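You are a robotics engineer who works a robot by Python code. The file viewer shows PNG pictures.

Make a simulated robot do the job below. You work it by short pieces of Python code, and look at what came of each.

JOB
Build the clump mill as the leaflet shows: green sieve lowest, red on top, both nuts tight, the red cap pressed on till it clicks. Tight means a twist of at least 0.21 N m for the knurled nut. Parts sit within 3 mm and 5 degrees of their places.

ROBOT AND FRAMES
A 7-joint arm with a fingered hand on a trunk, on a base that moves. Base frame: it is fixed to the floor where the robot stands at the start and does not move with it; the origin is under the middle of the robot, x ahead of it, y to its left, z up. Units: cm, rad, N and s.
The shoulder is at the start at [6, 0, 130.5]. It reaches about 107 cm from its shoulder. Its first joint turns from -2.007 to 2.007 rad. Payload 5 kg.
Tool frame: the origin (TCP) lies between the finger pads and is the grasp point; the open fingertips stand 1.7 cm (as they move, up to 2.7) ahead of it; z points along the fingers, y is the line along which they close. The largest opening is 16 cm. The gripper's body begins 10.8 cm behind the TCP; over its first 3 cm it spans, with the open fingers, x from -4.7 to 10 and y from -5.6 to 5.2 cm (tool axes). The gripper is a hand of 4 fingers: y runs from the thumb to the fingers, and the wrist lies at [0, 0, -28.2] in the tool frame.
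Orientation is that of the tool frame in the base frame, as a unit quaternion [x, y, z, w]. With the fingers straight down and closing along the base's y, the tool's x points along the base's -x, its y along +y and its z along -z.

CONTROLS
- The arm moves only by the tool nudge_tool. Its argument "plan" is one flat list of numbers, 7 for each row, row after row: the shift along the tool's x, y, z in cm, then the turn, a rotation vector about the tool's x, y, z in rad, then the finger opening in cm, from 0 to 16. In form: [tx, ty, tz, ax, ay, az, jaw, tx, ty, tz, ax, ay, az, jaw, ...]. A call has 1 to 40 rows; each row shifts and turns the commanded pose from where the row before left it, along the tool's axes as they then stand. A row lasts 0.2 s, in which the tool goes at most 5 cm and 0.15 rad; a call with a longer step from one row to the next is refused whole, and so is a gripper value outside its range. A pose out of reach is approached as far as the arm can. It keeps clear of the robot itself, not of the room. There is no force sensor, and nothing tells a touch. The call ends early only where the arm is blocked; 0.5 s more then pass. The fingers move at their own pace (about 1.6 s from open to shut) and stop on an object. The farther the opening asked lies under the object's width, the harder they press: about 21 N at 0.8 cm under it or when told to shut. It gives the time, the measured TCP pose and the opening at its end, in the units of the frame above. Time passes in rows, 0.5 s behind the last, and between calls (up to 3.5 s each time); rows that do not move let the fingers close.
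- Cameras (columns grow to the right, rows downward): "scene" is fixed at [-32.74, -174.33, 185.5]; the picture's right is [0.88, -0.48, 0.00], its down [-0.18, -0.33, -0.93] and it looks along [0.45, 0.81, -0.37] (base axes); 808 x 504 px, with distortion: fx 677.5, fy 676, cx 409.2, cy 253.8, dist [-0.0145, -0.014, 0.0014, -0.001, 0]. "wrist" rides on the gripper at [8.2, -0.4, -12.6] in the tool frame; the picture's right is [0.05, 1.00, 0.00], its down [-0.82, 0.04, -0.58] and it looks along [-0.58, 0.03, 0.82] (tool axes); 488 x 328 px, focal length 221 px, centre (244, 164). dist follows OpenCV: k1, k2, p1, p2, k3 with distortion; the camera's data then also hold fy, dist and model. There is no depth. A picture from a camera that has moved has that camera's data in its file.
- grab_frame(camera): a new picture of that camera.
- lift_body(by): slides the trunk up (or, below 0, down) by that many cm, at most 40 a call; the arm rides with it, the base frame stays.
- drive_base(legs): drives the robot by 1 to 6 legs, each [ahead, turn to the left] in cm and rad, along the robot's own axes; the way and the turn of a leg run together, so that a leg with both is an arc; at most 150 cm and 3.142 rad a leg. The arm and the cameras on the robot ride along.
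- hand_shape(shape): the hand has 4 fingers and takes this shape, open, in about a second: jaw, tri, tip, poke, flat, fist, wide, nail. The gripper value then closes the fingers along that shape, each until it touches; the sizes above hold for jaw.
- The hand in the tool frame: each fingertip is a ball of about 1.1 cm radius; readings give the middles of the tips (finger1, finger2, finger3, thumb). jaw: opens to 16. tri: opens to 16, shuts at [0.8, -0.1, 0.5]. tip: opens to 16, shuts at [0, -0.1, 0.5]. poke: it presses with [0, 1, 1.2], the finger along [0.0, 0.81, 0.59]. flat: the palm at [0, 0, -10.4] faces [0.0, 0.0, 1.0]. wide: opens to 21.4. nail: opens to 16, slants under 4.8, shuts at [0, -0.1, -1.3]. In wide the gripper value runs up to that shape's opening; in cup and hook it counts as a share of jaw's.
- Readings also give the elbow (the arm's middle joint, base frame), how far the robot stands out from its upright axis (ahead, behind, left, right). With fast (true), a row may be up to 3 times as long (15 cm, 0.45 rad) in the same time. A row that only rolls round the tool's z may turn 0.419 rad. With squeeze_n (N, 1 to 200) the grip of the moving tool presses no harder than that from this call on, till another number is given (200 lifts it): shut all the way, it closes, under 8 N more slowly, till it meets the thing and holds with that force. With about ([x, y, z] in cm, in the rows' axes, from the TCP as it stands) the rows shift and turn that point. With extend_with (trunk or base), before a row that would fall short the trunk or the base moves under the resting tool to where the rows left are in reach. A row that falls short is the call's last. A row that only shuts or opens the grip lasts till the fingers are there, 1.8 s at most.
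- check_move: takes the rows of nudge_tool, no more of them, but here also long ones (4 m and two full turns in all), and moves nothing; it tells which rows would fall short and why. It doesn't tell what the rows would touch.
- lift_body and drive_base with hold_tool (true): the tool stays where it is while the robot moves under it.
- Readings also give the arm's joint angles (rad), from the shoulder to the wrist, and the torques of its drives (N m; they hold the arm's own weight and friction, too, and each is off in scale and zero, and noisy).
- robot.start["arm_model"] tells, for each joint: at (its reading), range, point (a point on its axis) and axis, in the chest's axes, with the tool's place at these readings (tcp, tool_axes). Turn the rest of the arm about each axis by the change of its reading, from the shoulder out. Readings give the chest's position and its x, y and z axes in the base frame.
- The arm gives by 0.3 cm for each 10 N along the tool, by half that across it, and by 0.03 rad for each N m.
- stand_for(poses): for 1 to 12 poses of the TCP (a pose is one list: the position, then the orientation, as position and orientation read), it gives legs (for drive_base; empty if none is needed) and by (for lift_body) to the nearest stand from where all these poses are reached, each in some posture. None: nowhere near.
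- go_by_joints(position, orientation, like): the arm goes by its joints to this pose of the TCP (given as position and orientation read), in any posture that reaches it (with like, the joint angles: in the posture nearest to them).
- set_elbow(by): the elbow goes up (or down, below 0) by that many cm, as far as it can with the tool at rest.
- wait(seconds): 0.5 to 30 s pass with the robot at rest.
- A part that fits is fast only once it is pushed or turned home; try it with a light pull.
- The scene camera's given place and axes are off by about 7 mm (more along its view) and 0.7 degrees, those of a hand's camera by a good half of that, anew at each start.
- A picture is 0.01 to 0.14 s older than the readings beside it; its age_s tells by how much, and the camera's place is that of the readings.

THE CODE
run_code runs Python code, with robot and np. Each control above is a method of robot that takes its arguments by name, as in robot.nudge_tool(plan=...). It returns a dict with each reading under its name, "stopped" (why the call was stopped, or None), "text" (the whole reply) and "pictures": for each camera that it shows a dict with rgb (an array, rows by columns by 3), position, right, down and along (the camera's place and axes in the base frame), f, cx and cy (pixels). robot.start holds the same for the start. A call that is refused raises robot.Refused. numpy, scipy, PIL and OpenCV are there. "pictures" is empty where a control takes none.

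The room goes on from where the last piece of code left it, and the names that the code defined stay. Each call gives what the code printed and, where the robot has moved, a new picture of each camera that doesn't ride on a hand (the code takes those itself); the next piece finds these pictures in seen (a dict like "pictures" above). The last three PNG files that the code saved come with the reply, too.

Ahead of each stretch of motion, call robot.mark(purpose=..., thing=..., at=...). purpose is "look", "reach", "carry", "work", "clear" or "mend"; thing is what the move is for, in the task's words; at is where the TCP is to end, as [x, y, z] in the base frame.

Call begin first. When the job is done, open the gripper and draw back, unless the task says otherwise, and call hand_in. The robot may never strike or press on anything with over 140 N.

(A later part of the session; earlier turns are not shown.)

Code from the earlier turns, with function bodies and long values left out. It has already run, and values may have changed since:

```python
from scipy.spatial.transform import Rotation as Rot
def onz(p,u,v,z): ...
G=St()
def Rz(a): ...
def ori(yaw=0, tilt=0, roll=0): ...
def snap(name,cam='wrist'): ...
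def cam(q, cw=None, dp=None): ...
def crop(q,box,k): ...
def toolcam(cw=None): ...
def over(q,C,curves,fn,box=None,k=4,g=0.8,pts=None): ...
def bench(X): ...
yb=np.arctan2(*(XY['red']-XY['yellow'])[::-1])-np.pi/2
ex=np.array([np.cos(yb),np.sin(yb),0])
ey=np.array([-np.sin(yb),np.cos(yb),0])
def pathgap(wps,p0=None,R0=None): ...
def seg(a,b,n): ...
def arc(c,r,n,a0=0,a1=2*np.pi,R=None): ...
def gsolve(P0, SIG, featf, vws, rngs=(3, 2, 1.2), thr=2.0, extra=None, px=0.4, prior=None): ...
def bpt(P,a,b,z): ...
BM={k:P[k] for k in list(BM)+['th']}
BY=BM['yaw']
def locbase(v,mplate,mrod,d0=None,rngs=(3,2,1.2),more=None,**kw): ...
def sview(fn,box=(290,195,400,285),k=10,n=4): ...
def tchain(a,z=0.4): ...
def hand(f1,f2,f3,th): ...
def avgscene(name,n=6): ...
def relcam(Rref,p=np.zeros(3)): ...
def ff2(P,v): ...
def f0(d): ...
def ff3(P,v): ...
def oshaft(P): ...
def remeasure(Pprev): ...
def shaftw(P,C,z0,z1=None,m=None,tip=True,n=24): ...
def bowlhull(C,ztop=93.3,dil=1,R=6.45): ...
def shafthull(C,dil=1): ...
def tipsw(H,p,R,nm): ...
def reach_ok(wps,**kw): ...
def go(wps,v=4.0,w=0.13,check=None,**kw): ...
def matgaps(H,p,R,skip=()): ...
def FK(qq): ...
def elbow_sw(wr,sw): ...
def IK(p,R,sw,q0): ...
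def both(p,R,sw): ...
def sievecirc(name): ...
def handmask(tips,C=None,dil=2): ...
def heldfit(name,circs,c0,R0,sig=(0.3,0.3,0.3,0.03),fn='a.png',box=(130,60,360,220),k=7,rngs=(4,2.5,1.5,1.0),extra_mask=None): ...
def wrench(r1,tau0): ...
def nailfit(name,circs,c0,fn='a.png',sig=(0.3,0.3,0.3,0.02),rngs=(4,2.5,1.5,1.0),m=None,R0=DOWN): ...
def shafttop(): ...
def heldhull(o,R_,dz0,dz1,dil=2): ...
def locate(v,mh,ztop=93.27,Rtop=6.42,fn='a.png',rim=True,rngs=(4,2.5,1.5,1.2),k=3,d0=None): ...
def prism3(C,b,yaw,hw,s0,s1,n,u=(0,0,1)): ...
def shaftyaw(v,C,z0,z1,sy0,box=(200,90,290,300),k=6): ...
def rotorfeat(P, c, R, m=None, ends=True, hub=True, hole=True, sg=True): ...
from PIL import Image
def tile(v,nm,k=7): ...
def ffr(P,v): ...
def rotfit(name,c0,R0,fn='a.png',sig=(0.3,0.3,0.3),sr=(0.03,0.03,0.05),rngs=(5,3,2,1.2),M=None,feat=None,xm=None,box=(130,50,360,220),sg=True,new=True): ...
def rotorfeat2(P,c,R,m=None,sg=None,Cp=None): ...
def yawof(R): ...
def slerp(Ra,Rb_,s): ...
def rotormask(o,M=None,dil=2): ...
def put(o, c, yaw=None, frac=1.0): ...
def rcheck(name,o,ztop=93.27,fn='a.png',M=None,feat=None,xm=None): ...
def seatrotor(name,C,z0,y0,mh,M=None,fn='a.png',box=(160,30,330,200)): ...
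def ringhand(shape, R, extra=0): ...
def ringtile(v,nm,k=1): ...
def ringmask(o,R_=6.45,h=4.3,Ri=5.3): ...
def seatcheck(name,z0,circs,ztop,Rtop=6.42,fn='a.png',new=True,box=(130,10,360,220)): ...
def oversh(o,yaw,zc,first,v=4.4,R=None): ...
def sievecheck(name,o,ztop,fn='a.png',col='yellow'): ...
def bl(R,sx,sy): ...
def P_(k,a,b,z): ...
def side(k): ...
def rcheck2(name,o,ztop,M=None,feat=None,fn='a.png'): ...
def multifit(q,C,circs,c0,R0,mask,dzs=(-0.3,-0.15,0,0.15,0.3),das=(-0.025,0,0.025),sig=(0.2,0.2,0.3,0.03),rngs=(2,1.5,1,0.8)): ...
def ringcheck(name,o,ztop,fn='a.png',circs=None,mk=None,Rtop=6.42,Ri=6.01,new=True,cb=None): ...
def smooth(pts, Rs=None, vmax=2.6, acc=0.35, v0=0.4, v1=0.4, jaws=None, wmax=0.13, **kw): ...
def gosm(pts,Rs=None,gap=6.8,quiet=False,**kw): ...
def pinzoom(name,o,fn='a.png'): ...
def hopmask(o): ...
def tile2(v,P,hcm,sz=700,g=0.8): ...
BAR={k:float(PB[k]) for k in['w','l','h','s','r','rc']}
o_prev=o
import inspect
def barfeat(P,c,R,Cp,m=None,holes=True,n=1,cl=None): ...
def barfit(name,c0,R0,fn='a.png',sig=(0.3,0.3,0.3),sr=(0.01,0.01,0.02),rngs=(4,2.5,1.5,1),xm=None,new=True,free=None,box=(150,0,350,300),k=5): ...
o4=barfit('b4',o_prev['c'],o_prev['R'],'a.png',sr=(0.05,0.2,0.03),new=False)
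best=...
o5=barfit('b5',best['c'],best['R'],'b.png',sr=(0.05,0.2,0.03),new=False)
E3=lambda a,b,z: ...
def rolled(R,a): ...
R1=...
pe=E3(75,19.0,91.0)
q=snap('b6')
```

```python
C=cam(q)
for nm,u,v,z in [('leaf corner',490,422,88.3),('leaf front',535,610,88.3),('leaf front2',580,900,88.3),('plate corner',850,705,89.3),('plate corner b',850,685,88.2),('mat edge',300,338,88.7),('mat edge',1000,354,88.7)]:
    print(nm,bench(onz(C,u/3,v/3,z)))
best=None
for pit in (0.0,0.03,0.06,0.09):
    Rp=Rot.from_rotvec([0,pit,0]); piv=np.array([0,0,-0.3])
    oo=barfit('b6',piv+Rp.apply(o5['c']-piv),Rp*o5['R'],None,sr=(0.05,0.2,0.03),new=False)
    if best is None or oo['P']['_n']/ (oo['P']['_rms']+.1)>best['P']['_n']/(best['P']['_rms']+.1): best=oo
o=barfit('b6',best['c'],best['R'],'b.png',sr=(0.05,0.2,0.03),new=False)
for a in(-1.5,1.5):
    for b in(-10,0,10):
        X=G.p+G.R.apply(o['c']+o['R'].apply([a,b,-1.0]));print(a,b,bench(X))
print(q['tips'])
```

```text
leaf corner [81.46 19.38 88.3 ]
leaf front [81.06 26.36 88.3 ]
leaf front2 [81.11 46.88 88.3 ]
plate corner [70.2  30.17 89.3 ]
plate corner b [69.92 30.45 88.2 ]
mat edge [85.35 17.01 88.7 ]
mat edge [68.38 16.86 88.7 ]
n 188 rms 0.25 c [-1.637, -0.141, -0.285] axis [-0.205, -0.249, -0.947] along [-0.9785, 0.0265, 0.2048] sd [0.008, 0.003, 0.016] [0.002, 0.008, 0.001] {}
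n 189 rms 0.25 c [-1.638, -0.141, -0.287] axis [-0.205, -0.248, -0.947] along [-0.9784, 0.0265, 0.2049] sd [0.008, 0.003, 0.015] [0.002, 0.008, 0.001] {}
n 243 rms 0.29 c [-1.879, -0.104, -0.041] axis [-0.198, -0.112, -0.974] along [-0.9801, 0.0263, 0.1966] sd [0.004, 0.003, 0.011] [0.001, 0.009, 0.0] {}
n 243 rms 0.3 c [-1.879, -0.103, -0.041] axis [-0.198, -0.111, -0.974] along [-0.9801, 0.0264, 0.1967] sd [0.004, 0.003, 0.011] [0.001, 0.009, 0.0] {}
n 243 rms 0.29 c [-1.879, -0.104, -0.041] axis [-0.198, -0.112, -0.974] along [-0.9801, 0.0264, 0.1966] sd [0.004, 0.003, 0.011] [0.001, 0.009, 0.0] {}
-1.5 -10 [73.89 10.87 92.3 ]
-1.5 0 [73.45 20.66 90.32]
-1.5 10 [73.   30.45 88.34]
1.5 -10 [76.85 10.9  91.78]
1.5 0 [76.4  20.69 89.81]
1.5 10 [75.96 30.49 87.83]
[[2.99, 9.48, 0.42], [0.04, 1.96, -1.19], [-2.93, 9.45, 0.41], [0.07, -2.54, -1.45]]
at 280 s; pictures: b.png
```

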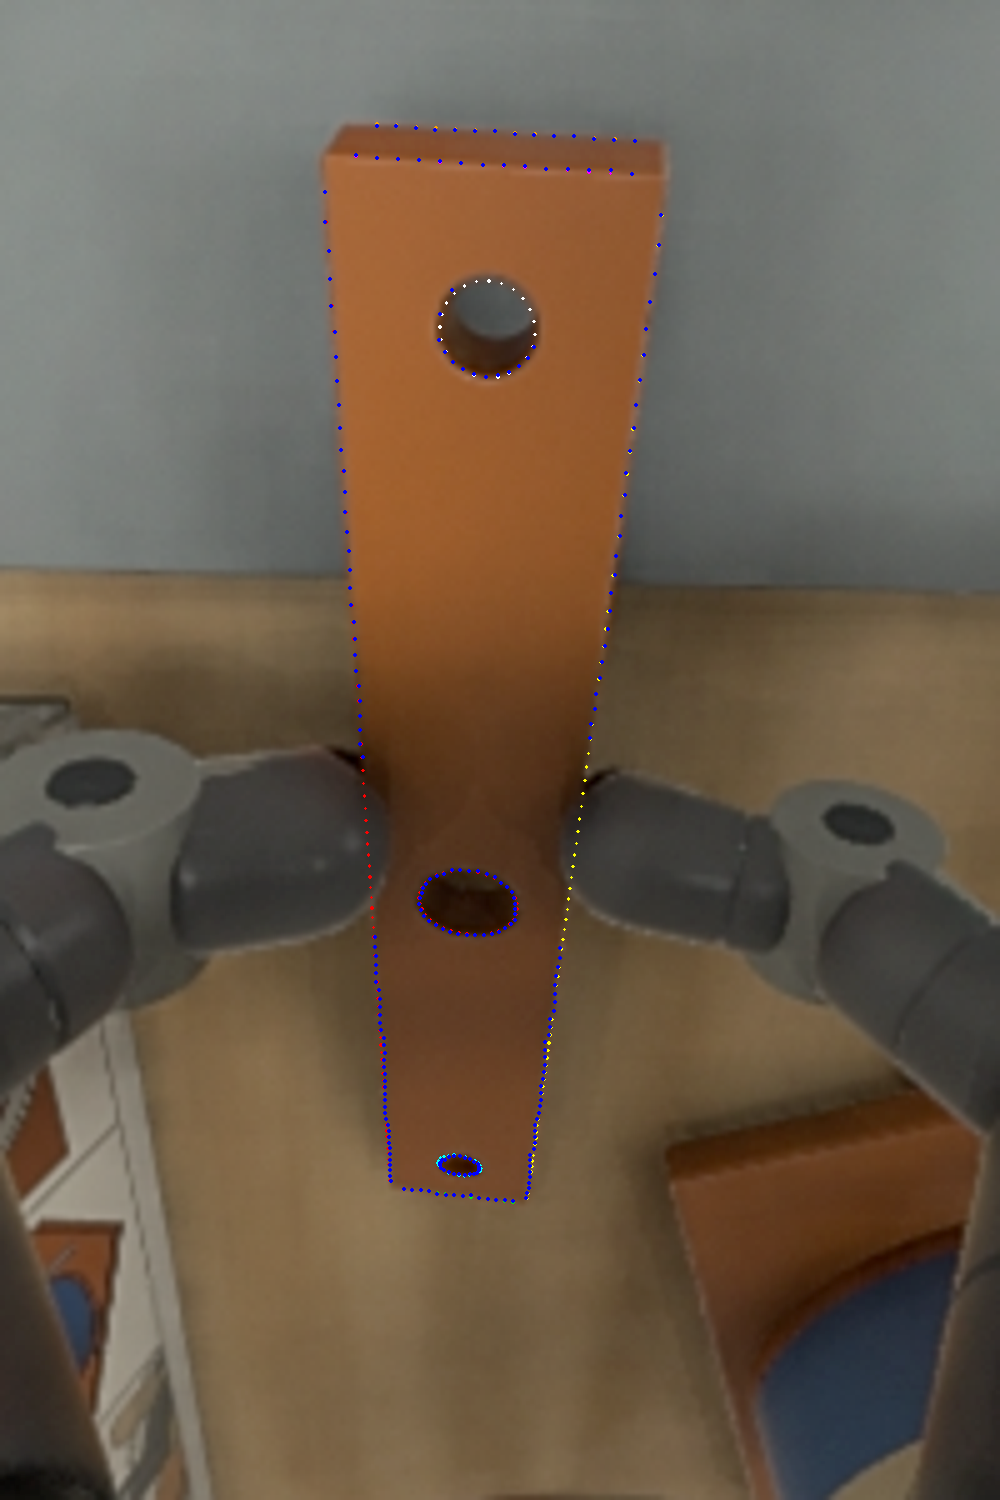

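```python
oo=barfit('b6',o['c'],o['R'],None,sr=(0.05,0.2,0.03),new=False,free=dict(h=0.3))
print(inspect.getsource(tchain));
for th in([0.07,-2.54,-1.45],[0,-3.5,-1.39]):
    S,Nn=hand([3,12.3,-1.4],[0,3.2,-1.2],[-3,12.3,-1.4],th)
    for roll in(0.0,0.04):
        R_=rolled(ori(1.70) if False else G.R,0) ; 
        X=E3(75,20.7,88.25)+ (G.R*Rot.from_rotvec([roll-0.06 if G.R.apply([0,1,0])[2]>0 and rolled(G.R,0.01).apply([0,1,0])[2]>G.R.apply([0,1,0])[2] else 0.06-roll,0,0])).apply(S[:,:3])
        B=np.array([bench(x) for x in X]);m=Nn=='th'
        for sl in(0.3,0.45):
            g=((81.1+sl*(B[:,2]-88.3))-B[:,0])/np.hypot(1,sl)-S[:,3]
            print(th,roll,sl,g.min().round(2),B[g.argmin()],Nn[g.argmin()])
# leaflet slope from its side edge
C=cam(q)
for u,v in[(490,425),(330,530),(0,720)]:
    d=np.array(onz(C,u/3,v/3,80))-C['position'];p0=C['position'];t=(19.4-p0[:2]@np.array(ey)[:2])/(d[:2]@np.array(ey)[:2]);print(bench(p0+t*d))
```

```text
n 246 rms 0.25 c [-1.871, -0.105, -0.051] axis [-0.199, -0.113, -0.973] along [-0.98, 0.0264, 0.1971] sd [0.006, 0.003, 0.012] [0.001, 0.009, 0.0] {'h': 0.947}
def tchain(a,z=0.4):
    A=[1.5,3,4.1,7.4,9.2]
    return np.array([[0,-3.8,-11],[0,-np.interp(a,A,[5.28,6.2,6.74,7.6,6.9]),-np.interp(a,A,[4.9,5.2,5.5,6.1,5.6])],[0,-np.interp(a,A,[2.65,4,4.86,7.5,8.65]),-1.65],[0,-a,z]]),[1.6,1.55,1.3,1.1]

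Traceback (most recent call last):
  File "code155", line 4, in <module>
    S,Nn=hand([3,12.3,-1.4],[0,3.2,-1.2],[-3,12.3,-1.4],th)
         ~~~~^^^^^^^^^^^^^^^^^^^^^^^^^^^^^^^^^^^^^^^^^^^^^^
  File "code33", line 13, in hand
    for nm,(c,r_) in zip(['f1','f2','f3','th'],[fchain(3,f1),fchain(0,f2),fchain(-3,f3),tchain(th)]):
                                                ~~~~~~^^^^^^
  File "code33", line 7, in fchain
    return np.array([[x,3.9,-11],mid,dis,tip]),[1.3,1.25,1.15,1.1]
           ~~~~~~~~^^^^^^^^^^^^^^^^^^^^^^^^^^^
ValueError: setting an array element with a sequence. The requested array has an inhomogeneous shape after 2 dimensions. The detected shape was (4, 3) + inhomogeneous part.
at 280 s; pictures: none, as the robot has not moved
```

```python
T=toolcam()
def onx(u,v,x):
    d=np.array(onz(T,u,v,5))-T['position'];return T['position']+d*(x-T['position'][0])/d[0]
for nm,u,v,x in[('distal',505,468,1.3),('distal outer',435,490,1.3),('mid',295,580,1.6),('mid outer',190,620,1.6)]:
    print(nm,onx(u/3,v/3,x).round(2))
C=cam(q)
for u,v in[(490,425),(330,530),(190,600),(0,720)]:
    d=np.array(onz(C,u/3,v/3,80))-C['position'];p0=C['position'];t=(19.4-p0[:2]@np.array(ey)[:2])/(d[:2]@np.array(ey)[:2]);print(bench(p0+t*d))
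sview('a.png',(300,150,480,300),6) if False else None
Image.fromarray(seen['scene']['rgb']).crop((300,150,480,300)).resize((1260,1050),Image.LANCZOS).save('a.png')
```

```text
distal [ 1.3  -4.75 -1.93]
distal outer [ 1.3  -5.83 -2.78]
mid [ 1.6  -6.8  -5.65]
mid outer [ 1.6  -7.78 -6.52]
[81.43 19.4  88.43]
[83.61 19.4  92.87]
[85.16 19.4  94.9 ]
[86.37 19.4  97.37]
at 280 s; pictures: a.png
```

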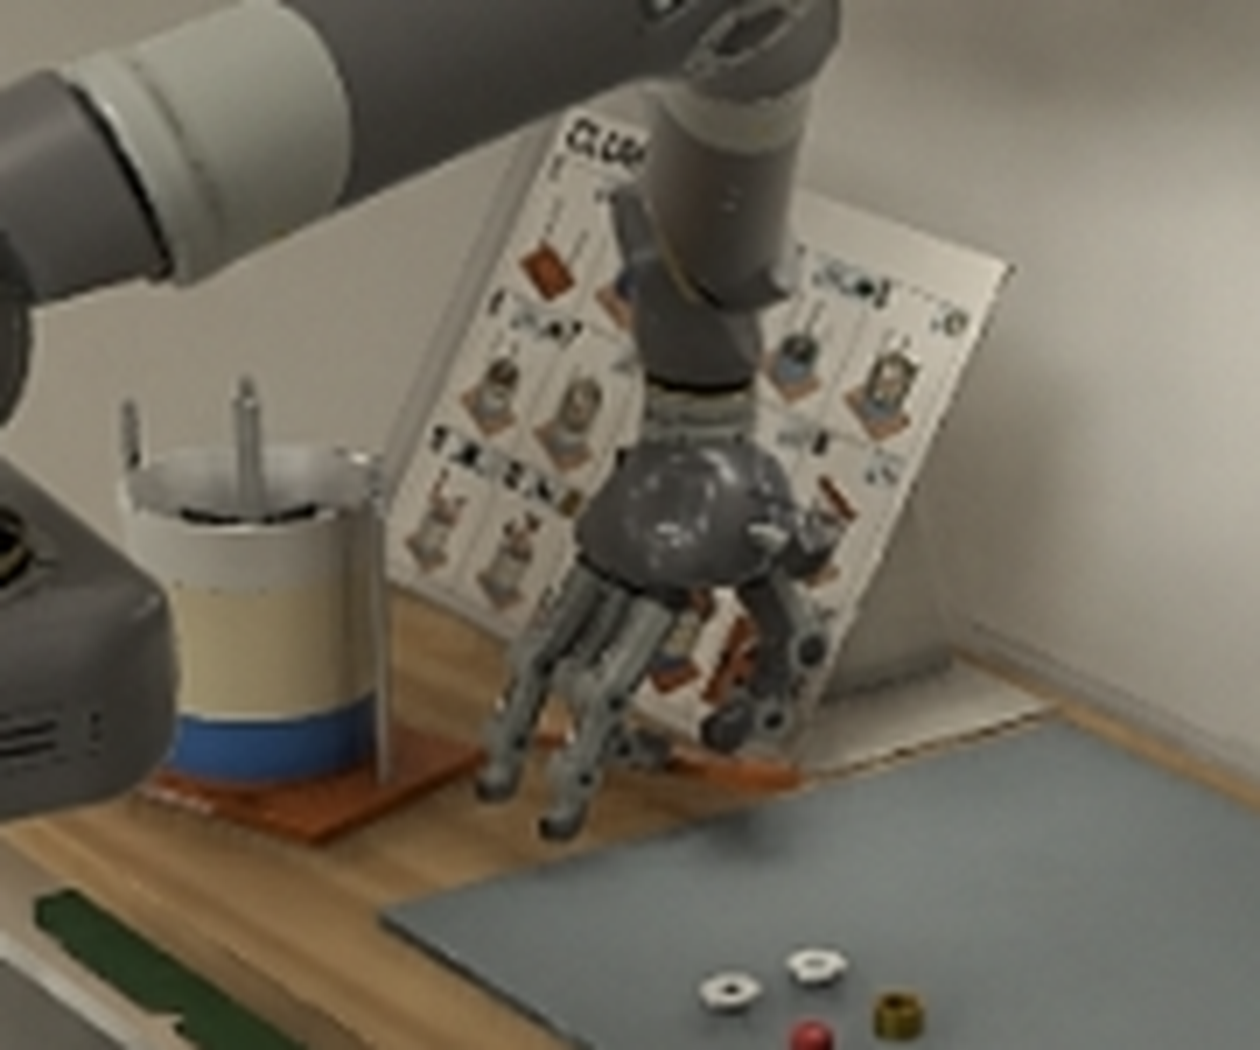

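```python
R1=G.R
robot.mark(purpose='mend',thing='orange bar',at=list(E3(73.2,19.0,89.6).round(1)))
r=go([(E3(73.3,19.0,90.7),R1,0,0.6),(E3(73.2,19.0,89.6),R1,0,0.4),(E3(73.2,19.0,89.6),R1,4.4)],hold=1)
q=snap('b7');print(q['tips'])
Rb=Rz(yb)*Rot.from_rotvec([-0.036,0,0])
Rt=G.R.inv()*Rb
if Rt.apply([0,1,0])[0]>0: Rt=Rt*Rz(np.pi)
c0=G.R.inv().apply(E3(73.2,20.8,89.52)-G.p)
Image.fromarray(q['rgb']).resize((1464,984),Image.LANCZOS).save('b.png')
o=barfit('b7',c0,Rt,'a.png',sr=(0.05,0.05,0.08),new=False,rngs=(9,6,4,2.5,1.5,1))
```

```text
t 283.1 pos [70.28, 27.92, 89.73] err [ 0.01 -0.02  0.13] rerr [0.004, 0.003, -0.0] grip 4.65 stopped None
  q [0.086, 1.203, 0.834, 1.616, -1.337, 1.052, -2.374] tau [-0.13, -30.63, 10.34, -3.16, 0.02, 0.23, 0.21] elbow [57.78, 0.15, 141.85] chest [14.92, -0.0, 130.21]
[[3.0, 12.09, -1.08], [-0.02, 3.19, -1.12], [-2.98, 12.59, -1.47], [0.01, -3.48, -1.37]]
n 270 rms 0.19 c [-1.834, -0.052, 0.116] axis [-0.068, 0.07, -0.995] along [-0.9977, -0.0012, 0.0681] sd [0.005, 0.003, 0.012] [0.001, 0.01, 0.0] {}
at 283 s; pictures: scene, b.png, a.png
```

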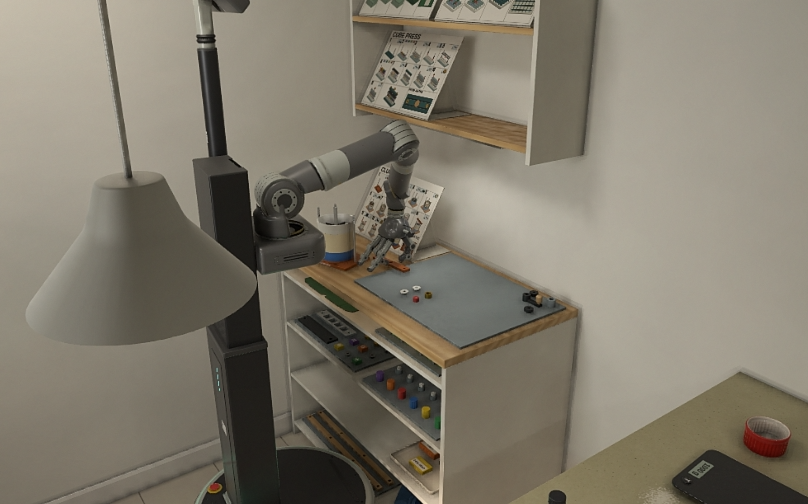

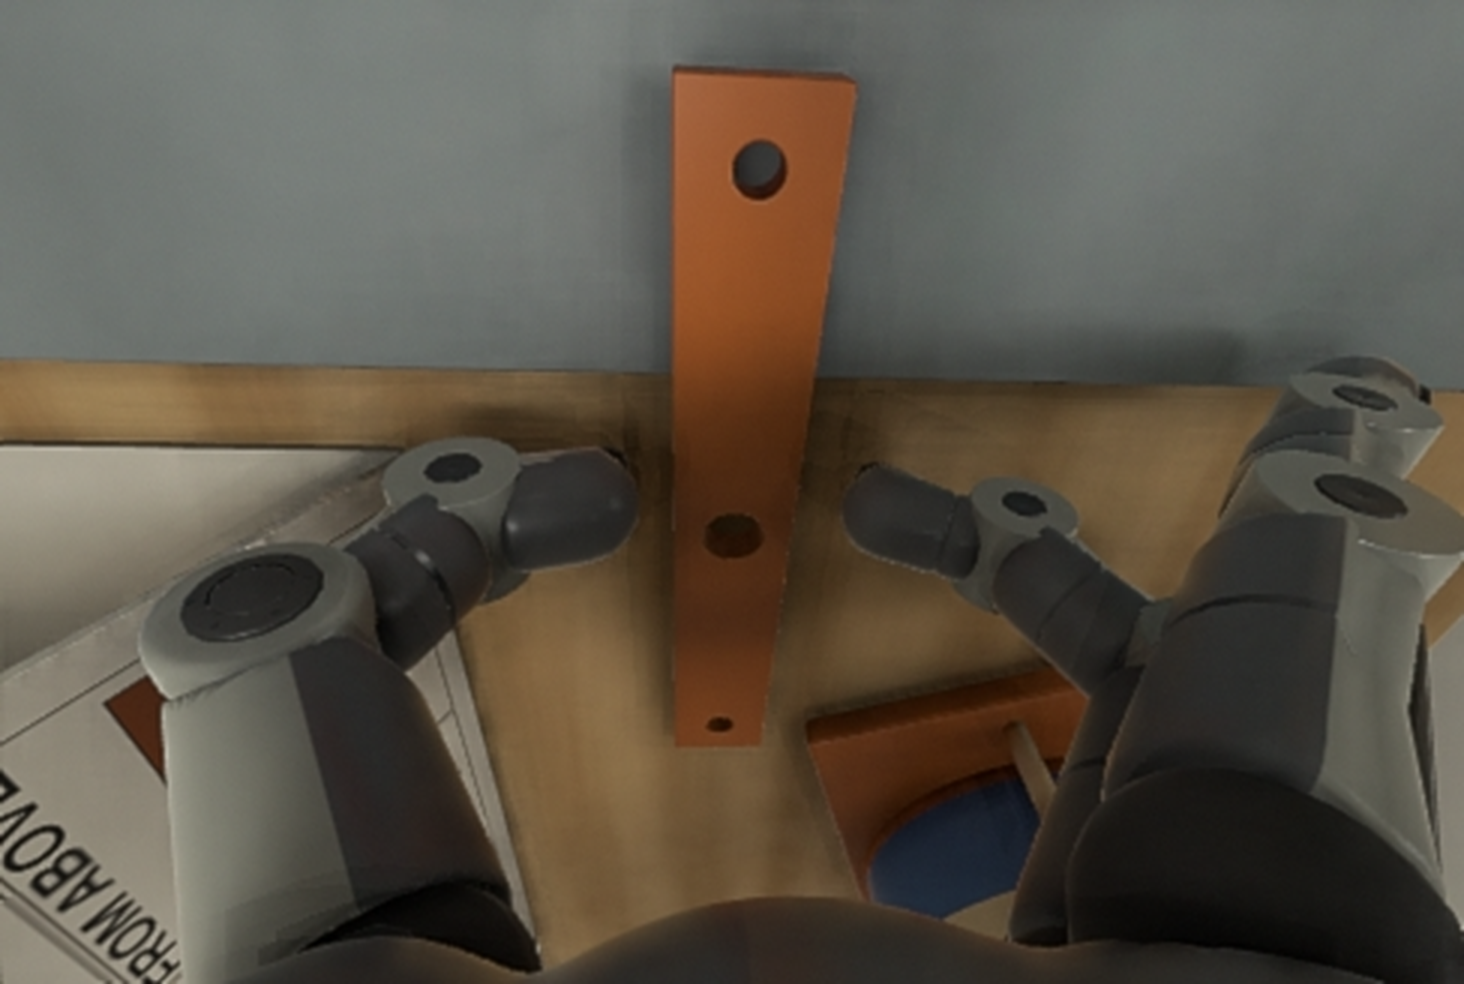

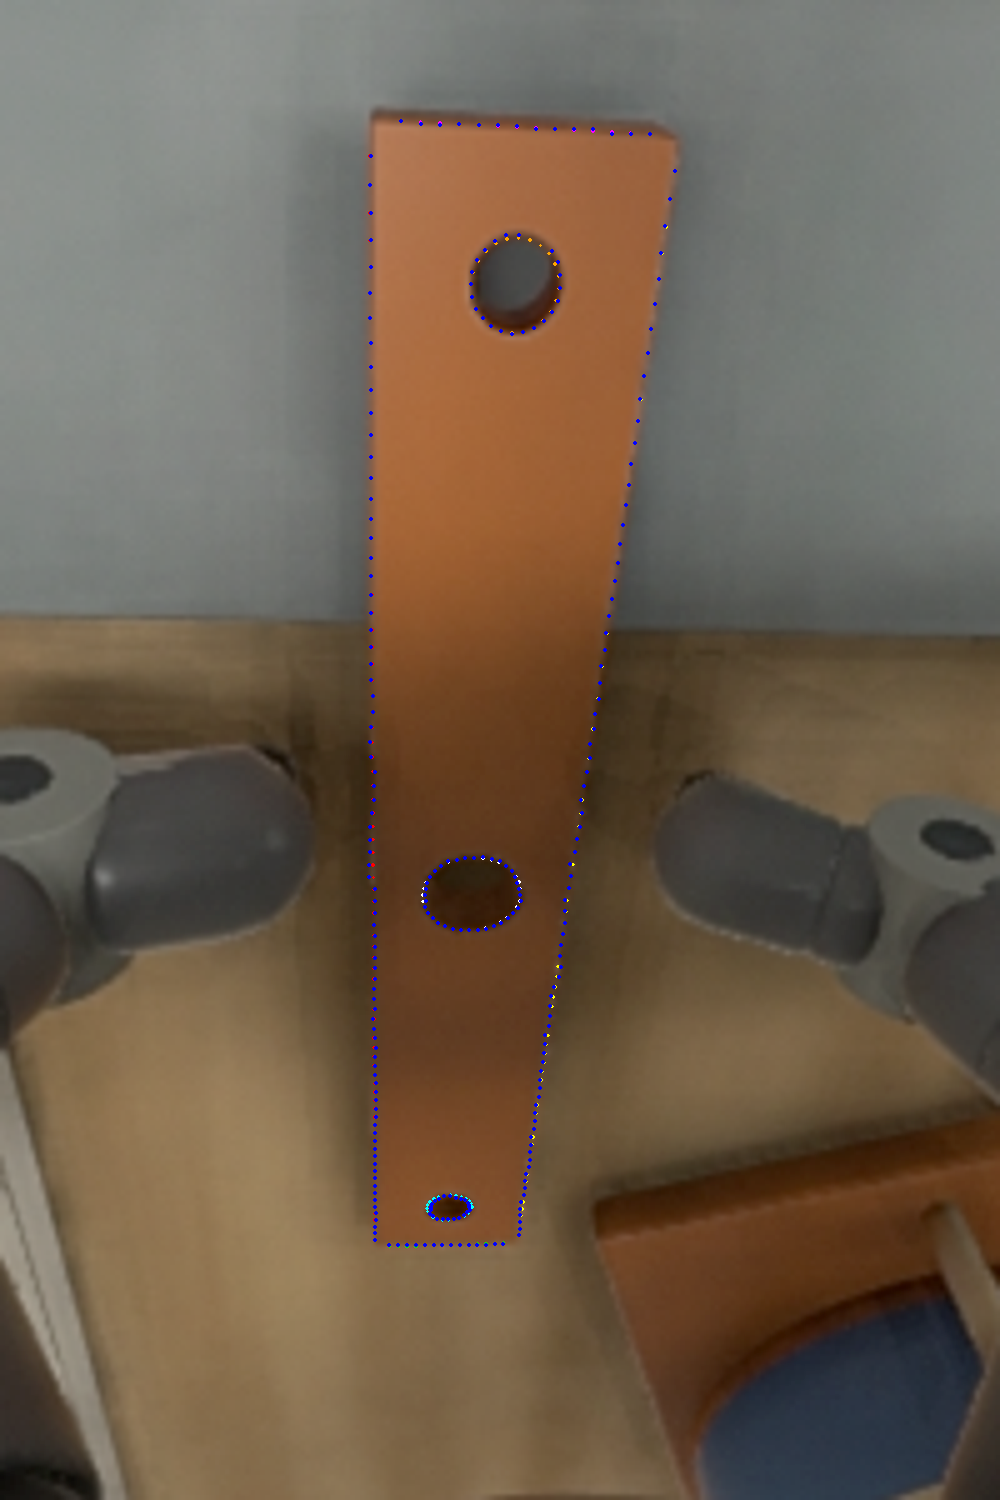

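```python
r0=G.last;pm=np.array(r0['position']);Rm=Rot.from_quat(r0['orientation'])
cw=pm+Rm.apply(o['c']);al=Rm.apply(o['R'].apply([0,1,0]));print(bench(cw),al, Rm.apply(o['axis']))
xt=-al;yt=np.cross([0,0,-1.],xt);yt/=np.linalg.norm(yt);zt=np.cross(xt,yt)
Rg=Rot.from_matrix(np.stack([xt,yt,zt],1));Rg=rolled(Rg,-0.04);print(Rg.apply([0,9.5,0]),(Rg*G.R.inv()).magnitude())
pg=cw-Rg.apply([0,-0.15,-1.55]);print(bench(pg))
robot.mark(purpose='mend',thing='orange bar',at=list(pg.round(1)))
r=go([(pg+[0,0,0.8],Rg,4.4,0.9),(pg,Rg,4.4,0.4)],hold=1);print(r['tips'] if 'tips' in r else '')
o=barfit('b8',np.array([0,-0.15,-1.55]),Rg.inv()*Rm*o['R'],'a.png',sr=(0.05,0.05,0.03),box=(130,0,350,300));print(G.pics['b8']['tips'])
```

```text
[73.24 20.81 89.61] [-0.13  0.99 -0.07] [-0.02  0.06  1.  ]
[-9.41 -1.25  0.38] 0.06640341572189826
[73.02 20.71 88.07]
t 284.5 pos [69.92, 29.72, 88.15] err [0.03 0.11 0.08] rerr [-0.0, 0.005, -0.006] grip 4.65 stopped None
  q [-0.017, 1.223, 0.784, 1.564, -1.368, 1.082, -2.316] tau [0.69, -31.93, 10.63, -3.81, 0.07, 0.23, 0.08] elbow [58.42, 3.43, 141.0] chest [14.93, 0.03, 130.21]

n 240 rms 0.32 c [0.06, -0.093, -1.515] axis [0.003, 0.059, -0.998] along [-1.0, 0.0026, -0.0024] sd [0.006, 0.003, 0.011] [0.001, 0.01, 0.0] {}
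[[3.05, 12.3, -1.38], [-0.02, 3.19, -1.12], [-2.98, 12.59, -1.47], [0.01, -3.48, -1.37]]
at 284 s; pictures: scene, a.png
```

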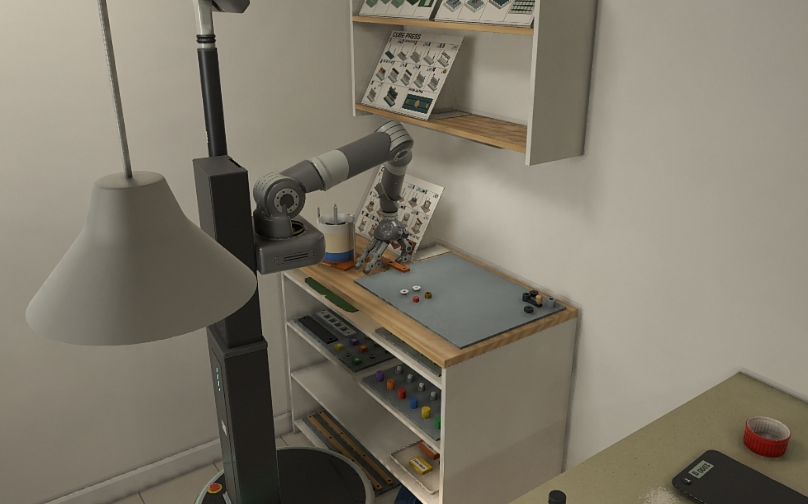

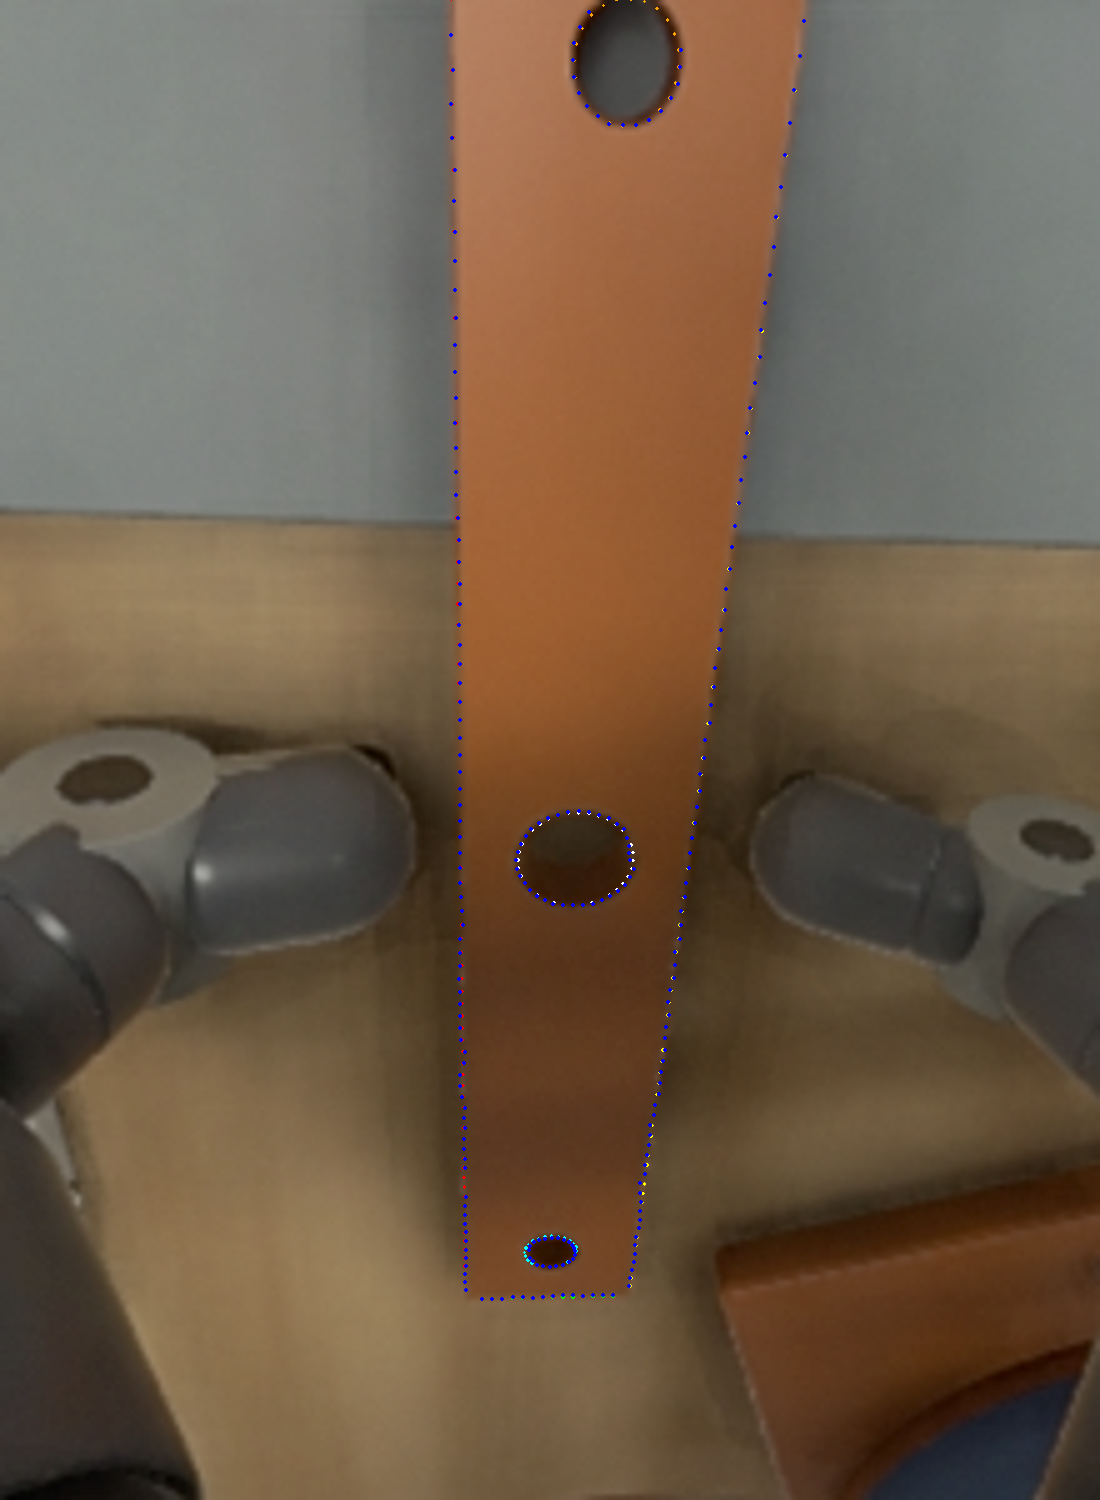

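```python
p=G.p.copy();R_=G.R
robot.mark(purpose='carry',thing='orange bar',at=[55.2,44.9,103.7])
r=go([(p,R_,0),(p,R_,0),(p,R_,0),(p+[0,0,0.5],R_,0,0.5),(p+[0,0,2.2],R_,0,0.85)],squeeze_n=10) if False else None
r=go([(p,R_,0)],hold=1,squeeze_n=10)
r=go([(p+[0,0,0.5],R_,0,0.5),(p+[0,0,2.2],R_,0,0.85)])
o=barfit('b9',o['c'],o['R'],'a.png',sr=(0.05,0.05,0.05),box=(130,0,350,300),rngs=(7,4,2.5,1.5,1));print(G.pics['b9']['tips'])
```

```text
t 286.4 pos [69.88, 29.7, 88.11] err [-0.01  0.09  0.04] rerr [-0.001, 0.011, -0.006] grip 2.4 stopped None
  q [-0.017, 1.223, 0.787, 1.56, -1.361, 1.089, -2.327] tau [1.41, -31.05, 9.34, -4.92, -0.52, 0.06, 0.1] elbow [57.95, 3.59, 140.84] chest [14.89, -0.0, 130.22]
t 287.5 pos [69.95, 29.75, 90.38] err [0.06 0.14 0.11] rerr [0.0, 0.003, -0.004] grip 2.39 stopped None
  q [-0.007, 1.18, 0.799, 1.585, -1.347, 1.103, -2.334] tau [0.33, -31.67, 10.47, -5.27, 0.02, 0.42, 0.15] elbow [57.55, 3.38, 142.62] chest [14.93, -0.01, 130.21]
n 218 rms 0.26 c [0.024, -0.107, -1.43] axis [0.001, 0.07, -0.998] along [-1.0, 0.0025, -0.0008] sd [0.007, 0.003, 0.012] [0.001, 0.01, 0.0] {}
[[2.96, 10.29, 0.2], [0.01, 2.17, -1.18], [-3.02, 10.1, 0.14], [0.05, -2.7, -1.44]]
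at 287 s; pictures: scene, a.png
```

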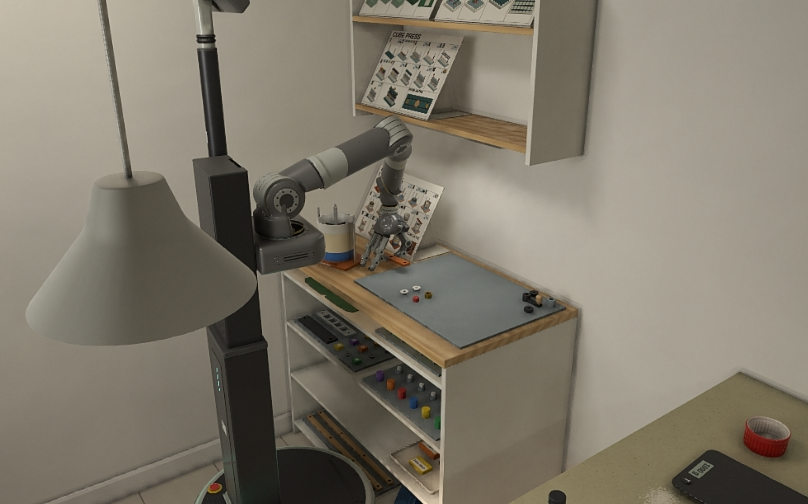

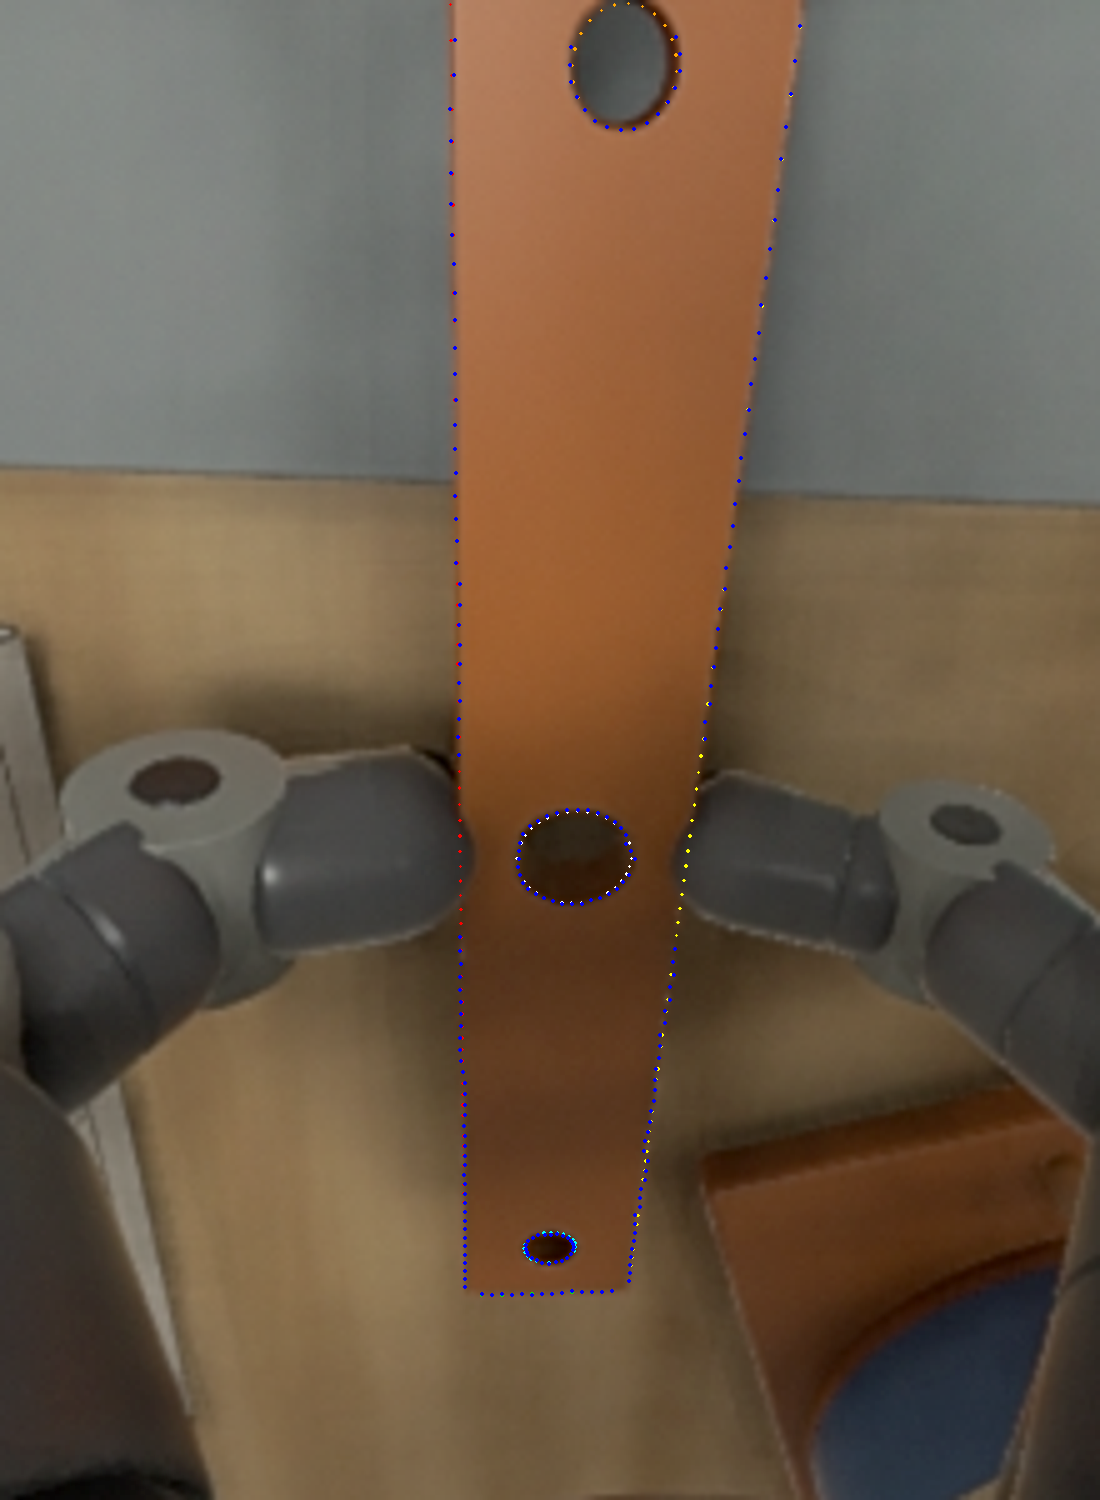

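```python
def barpose(o,c,yaw):
    # bar's y axis along azimuth yaw, level
    Rb=Rz(yaw-np.pi/2);R=Rb*o['R'].inv();return np.array(c)-R.apply(o['c']),R
YB=BY+np.pi/2
print(bpt(BM,0,8.575,0),bpt(BM,0,-8.575,0),BM)
pe,Re=barpose(o,[55.21,44.88,109.94+0.95+1.1],YB);print(pe,bench(pe),yawof(Re),Re.apply([0,0,1]),(Re*G.R.inv()).magnitude())
pts=[E3(71.8,19.8,96),E3(68.5,19.3,104.5),E3(65.3,23,111),E3(61.5,33,112),pe]
Rs=[slerp(G.R,Re,f) for f in(0.05,0.2,0.5,0.9,1)]
wps=smooth(pts,Rs,vmax=3.2,acc=0.45)
worst=9
for w_ in wps:
    Xb=np.array([w_[0]+w_[1].apply(o['c']+o['R'].apply([a,b,-1])) for a in(-1.5,0,1.5) for b in np.linspace(-10,10,21)]+[w_[0]+w_[1].apply(t) for t in([3,10.2,1.2],[-3,10.2,1.2],[0,0,0])])
    for c_,r_,zt in[(bpt(BM,0,8.575,0),.4,107.3),(bpt(BM,0,-8.575,0),.4,107.3),([55.2,44.87,0],7.05,104.2),([55.2,44.87,0],.7,109.94)]:
        d=np.maximum(np.linalg.norm(Xb[:,:2]-np.array(c_)[:2],axis=1)-r_,0);h=np.maximum(Xb[:,2]-zt,0);worst=min(worst,np.hypot(d,h).min())
print(len(wps),worst,pathgap(wps)[0].min())
```

```text
[51.5 52.6  0. ] [58.9  37.13  0.  ] {'c': array([55.2 , 44.87]), 'yaw': 0.4458682880998689, 'hs': 8.575130868555469, 'rr': 0.3875613128578863, 'rt': 0.3865362511258561, 'zt': 107.27272694931487, 'rtop': 0.2975080888380924, 'zp': 89.1908009663525, 'hl': 9.94403943289347, 'hw': 6.933326241027117, 'zs': 89.89734087615268, 'sR': 6.388391748766654, 'sr': 6.008323126891376, 'th': 0.8319474438242697}
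[ 55.01  44.81 110.57] [ 60.15  37.63 110.57] -1.1273396932214714 [-0.06 -0.03 -1.  ] 0.3163260806621484
19 0.630660791985747 10.5
at 287 s; pictures: none, as the robot has not moved
```

```python
r=gosm(pts,Rs,vmax=3.2,acc=0.45)
o9=o
o=barfit('b10',o['c'],o['R'],'a.png',sr=(0.05,0.05,0.05),box=(130,0,350,300),rngs=(4,2.5,1.5,1));q=G.pics['b10'];print(q['tips'])
Image.fromarray(q['rgb']).resize((1464,984),Image.LANCZOS).save('b.png')
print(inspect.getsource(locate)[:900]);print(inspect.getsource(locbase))
```

```text
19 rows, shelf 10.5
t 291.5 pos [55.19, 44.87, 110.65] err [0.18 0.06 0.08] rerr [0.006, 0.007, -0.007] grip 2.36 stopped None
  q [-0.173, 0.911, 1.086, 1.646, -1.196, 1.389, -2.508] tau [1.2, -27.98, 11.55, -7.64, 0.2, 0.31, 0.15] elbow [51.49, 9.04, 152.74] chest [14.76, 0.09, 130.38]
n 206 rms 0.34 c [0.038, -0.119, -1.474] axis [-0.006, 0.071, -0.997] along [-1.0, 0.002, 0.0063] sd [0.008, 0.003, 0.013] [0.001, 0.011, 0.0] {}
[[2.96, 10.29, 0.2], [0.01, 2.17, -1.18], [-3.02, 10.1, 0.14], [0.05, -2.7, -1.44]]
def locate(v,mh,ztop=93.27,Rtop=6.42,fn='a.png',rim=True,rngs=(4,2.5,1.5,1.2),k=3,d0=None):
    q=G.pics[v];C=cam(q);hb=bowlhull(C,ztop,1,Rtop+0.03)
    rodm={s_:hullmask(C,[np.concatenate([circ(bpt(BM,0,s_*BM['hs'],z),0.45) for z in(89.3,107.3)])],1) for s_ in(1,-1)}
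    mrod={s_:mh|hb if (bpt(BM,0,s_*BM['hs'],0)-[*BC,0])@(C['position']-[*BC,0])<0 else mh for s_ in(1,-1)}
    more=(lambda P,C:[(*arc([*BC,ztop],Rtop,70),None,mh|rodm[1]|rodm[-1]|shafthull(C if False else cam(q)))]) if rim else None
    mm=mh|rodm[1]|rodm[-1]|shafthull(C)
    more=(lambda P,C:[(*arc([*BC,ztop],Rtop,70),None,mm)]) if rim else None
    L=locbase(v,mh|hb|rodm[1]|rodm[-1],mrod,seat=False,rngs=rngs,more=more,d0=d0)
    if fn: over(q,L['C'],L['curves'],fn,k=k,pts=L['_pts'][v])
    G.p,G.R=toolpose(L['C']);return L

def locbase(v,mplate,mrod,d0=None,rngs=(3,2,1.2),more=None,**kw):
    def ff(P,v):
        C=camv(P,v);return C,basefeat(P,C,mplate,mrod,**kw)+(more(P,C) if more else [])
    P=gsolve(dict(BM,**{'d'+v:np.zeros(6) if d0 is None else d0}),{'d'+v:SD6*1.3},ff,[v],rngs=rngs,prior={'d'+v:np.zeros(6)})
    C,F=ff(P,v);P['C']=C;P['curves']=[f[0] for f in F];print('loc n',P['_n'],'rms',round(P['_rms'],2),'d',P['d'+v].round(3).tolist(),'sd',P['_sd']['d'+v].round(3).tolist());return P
at 292 s; pictures: scene, a.png, b.png
```

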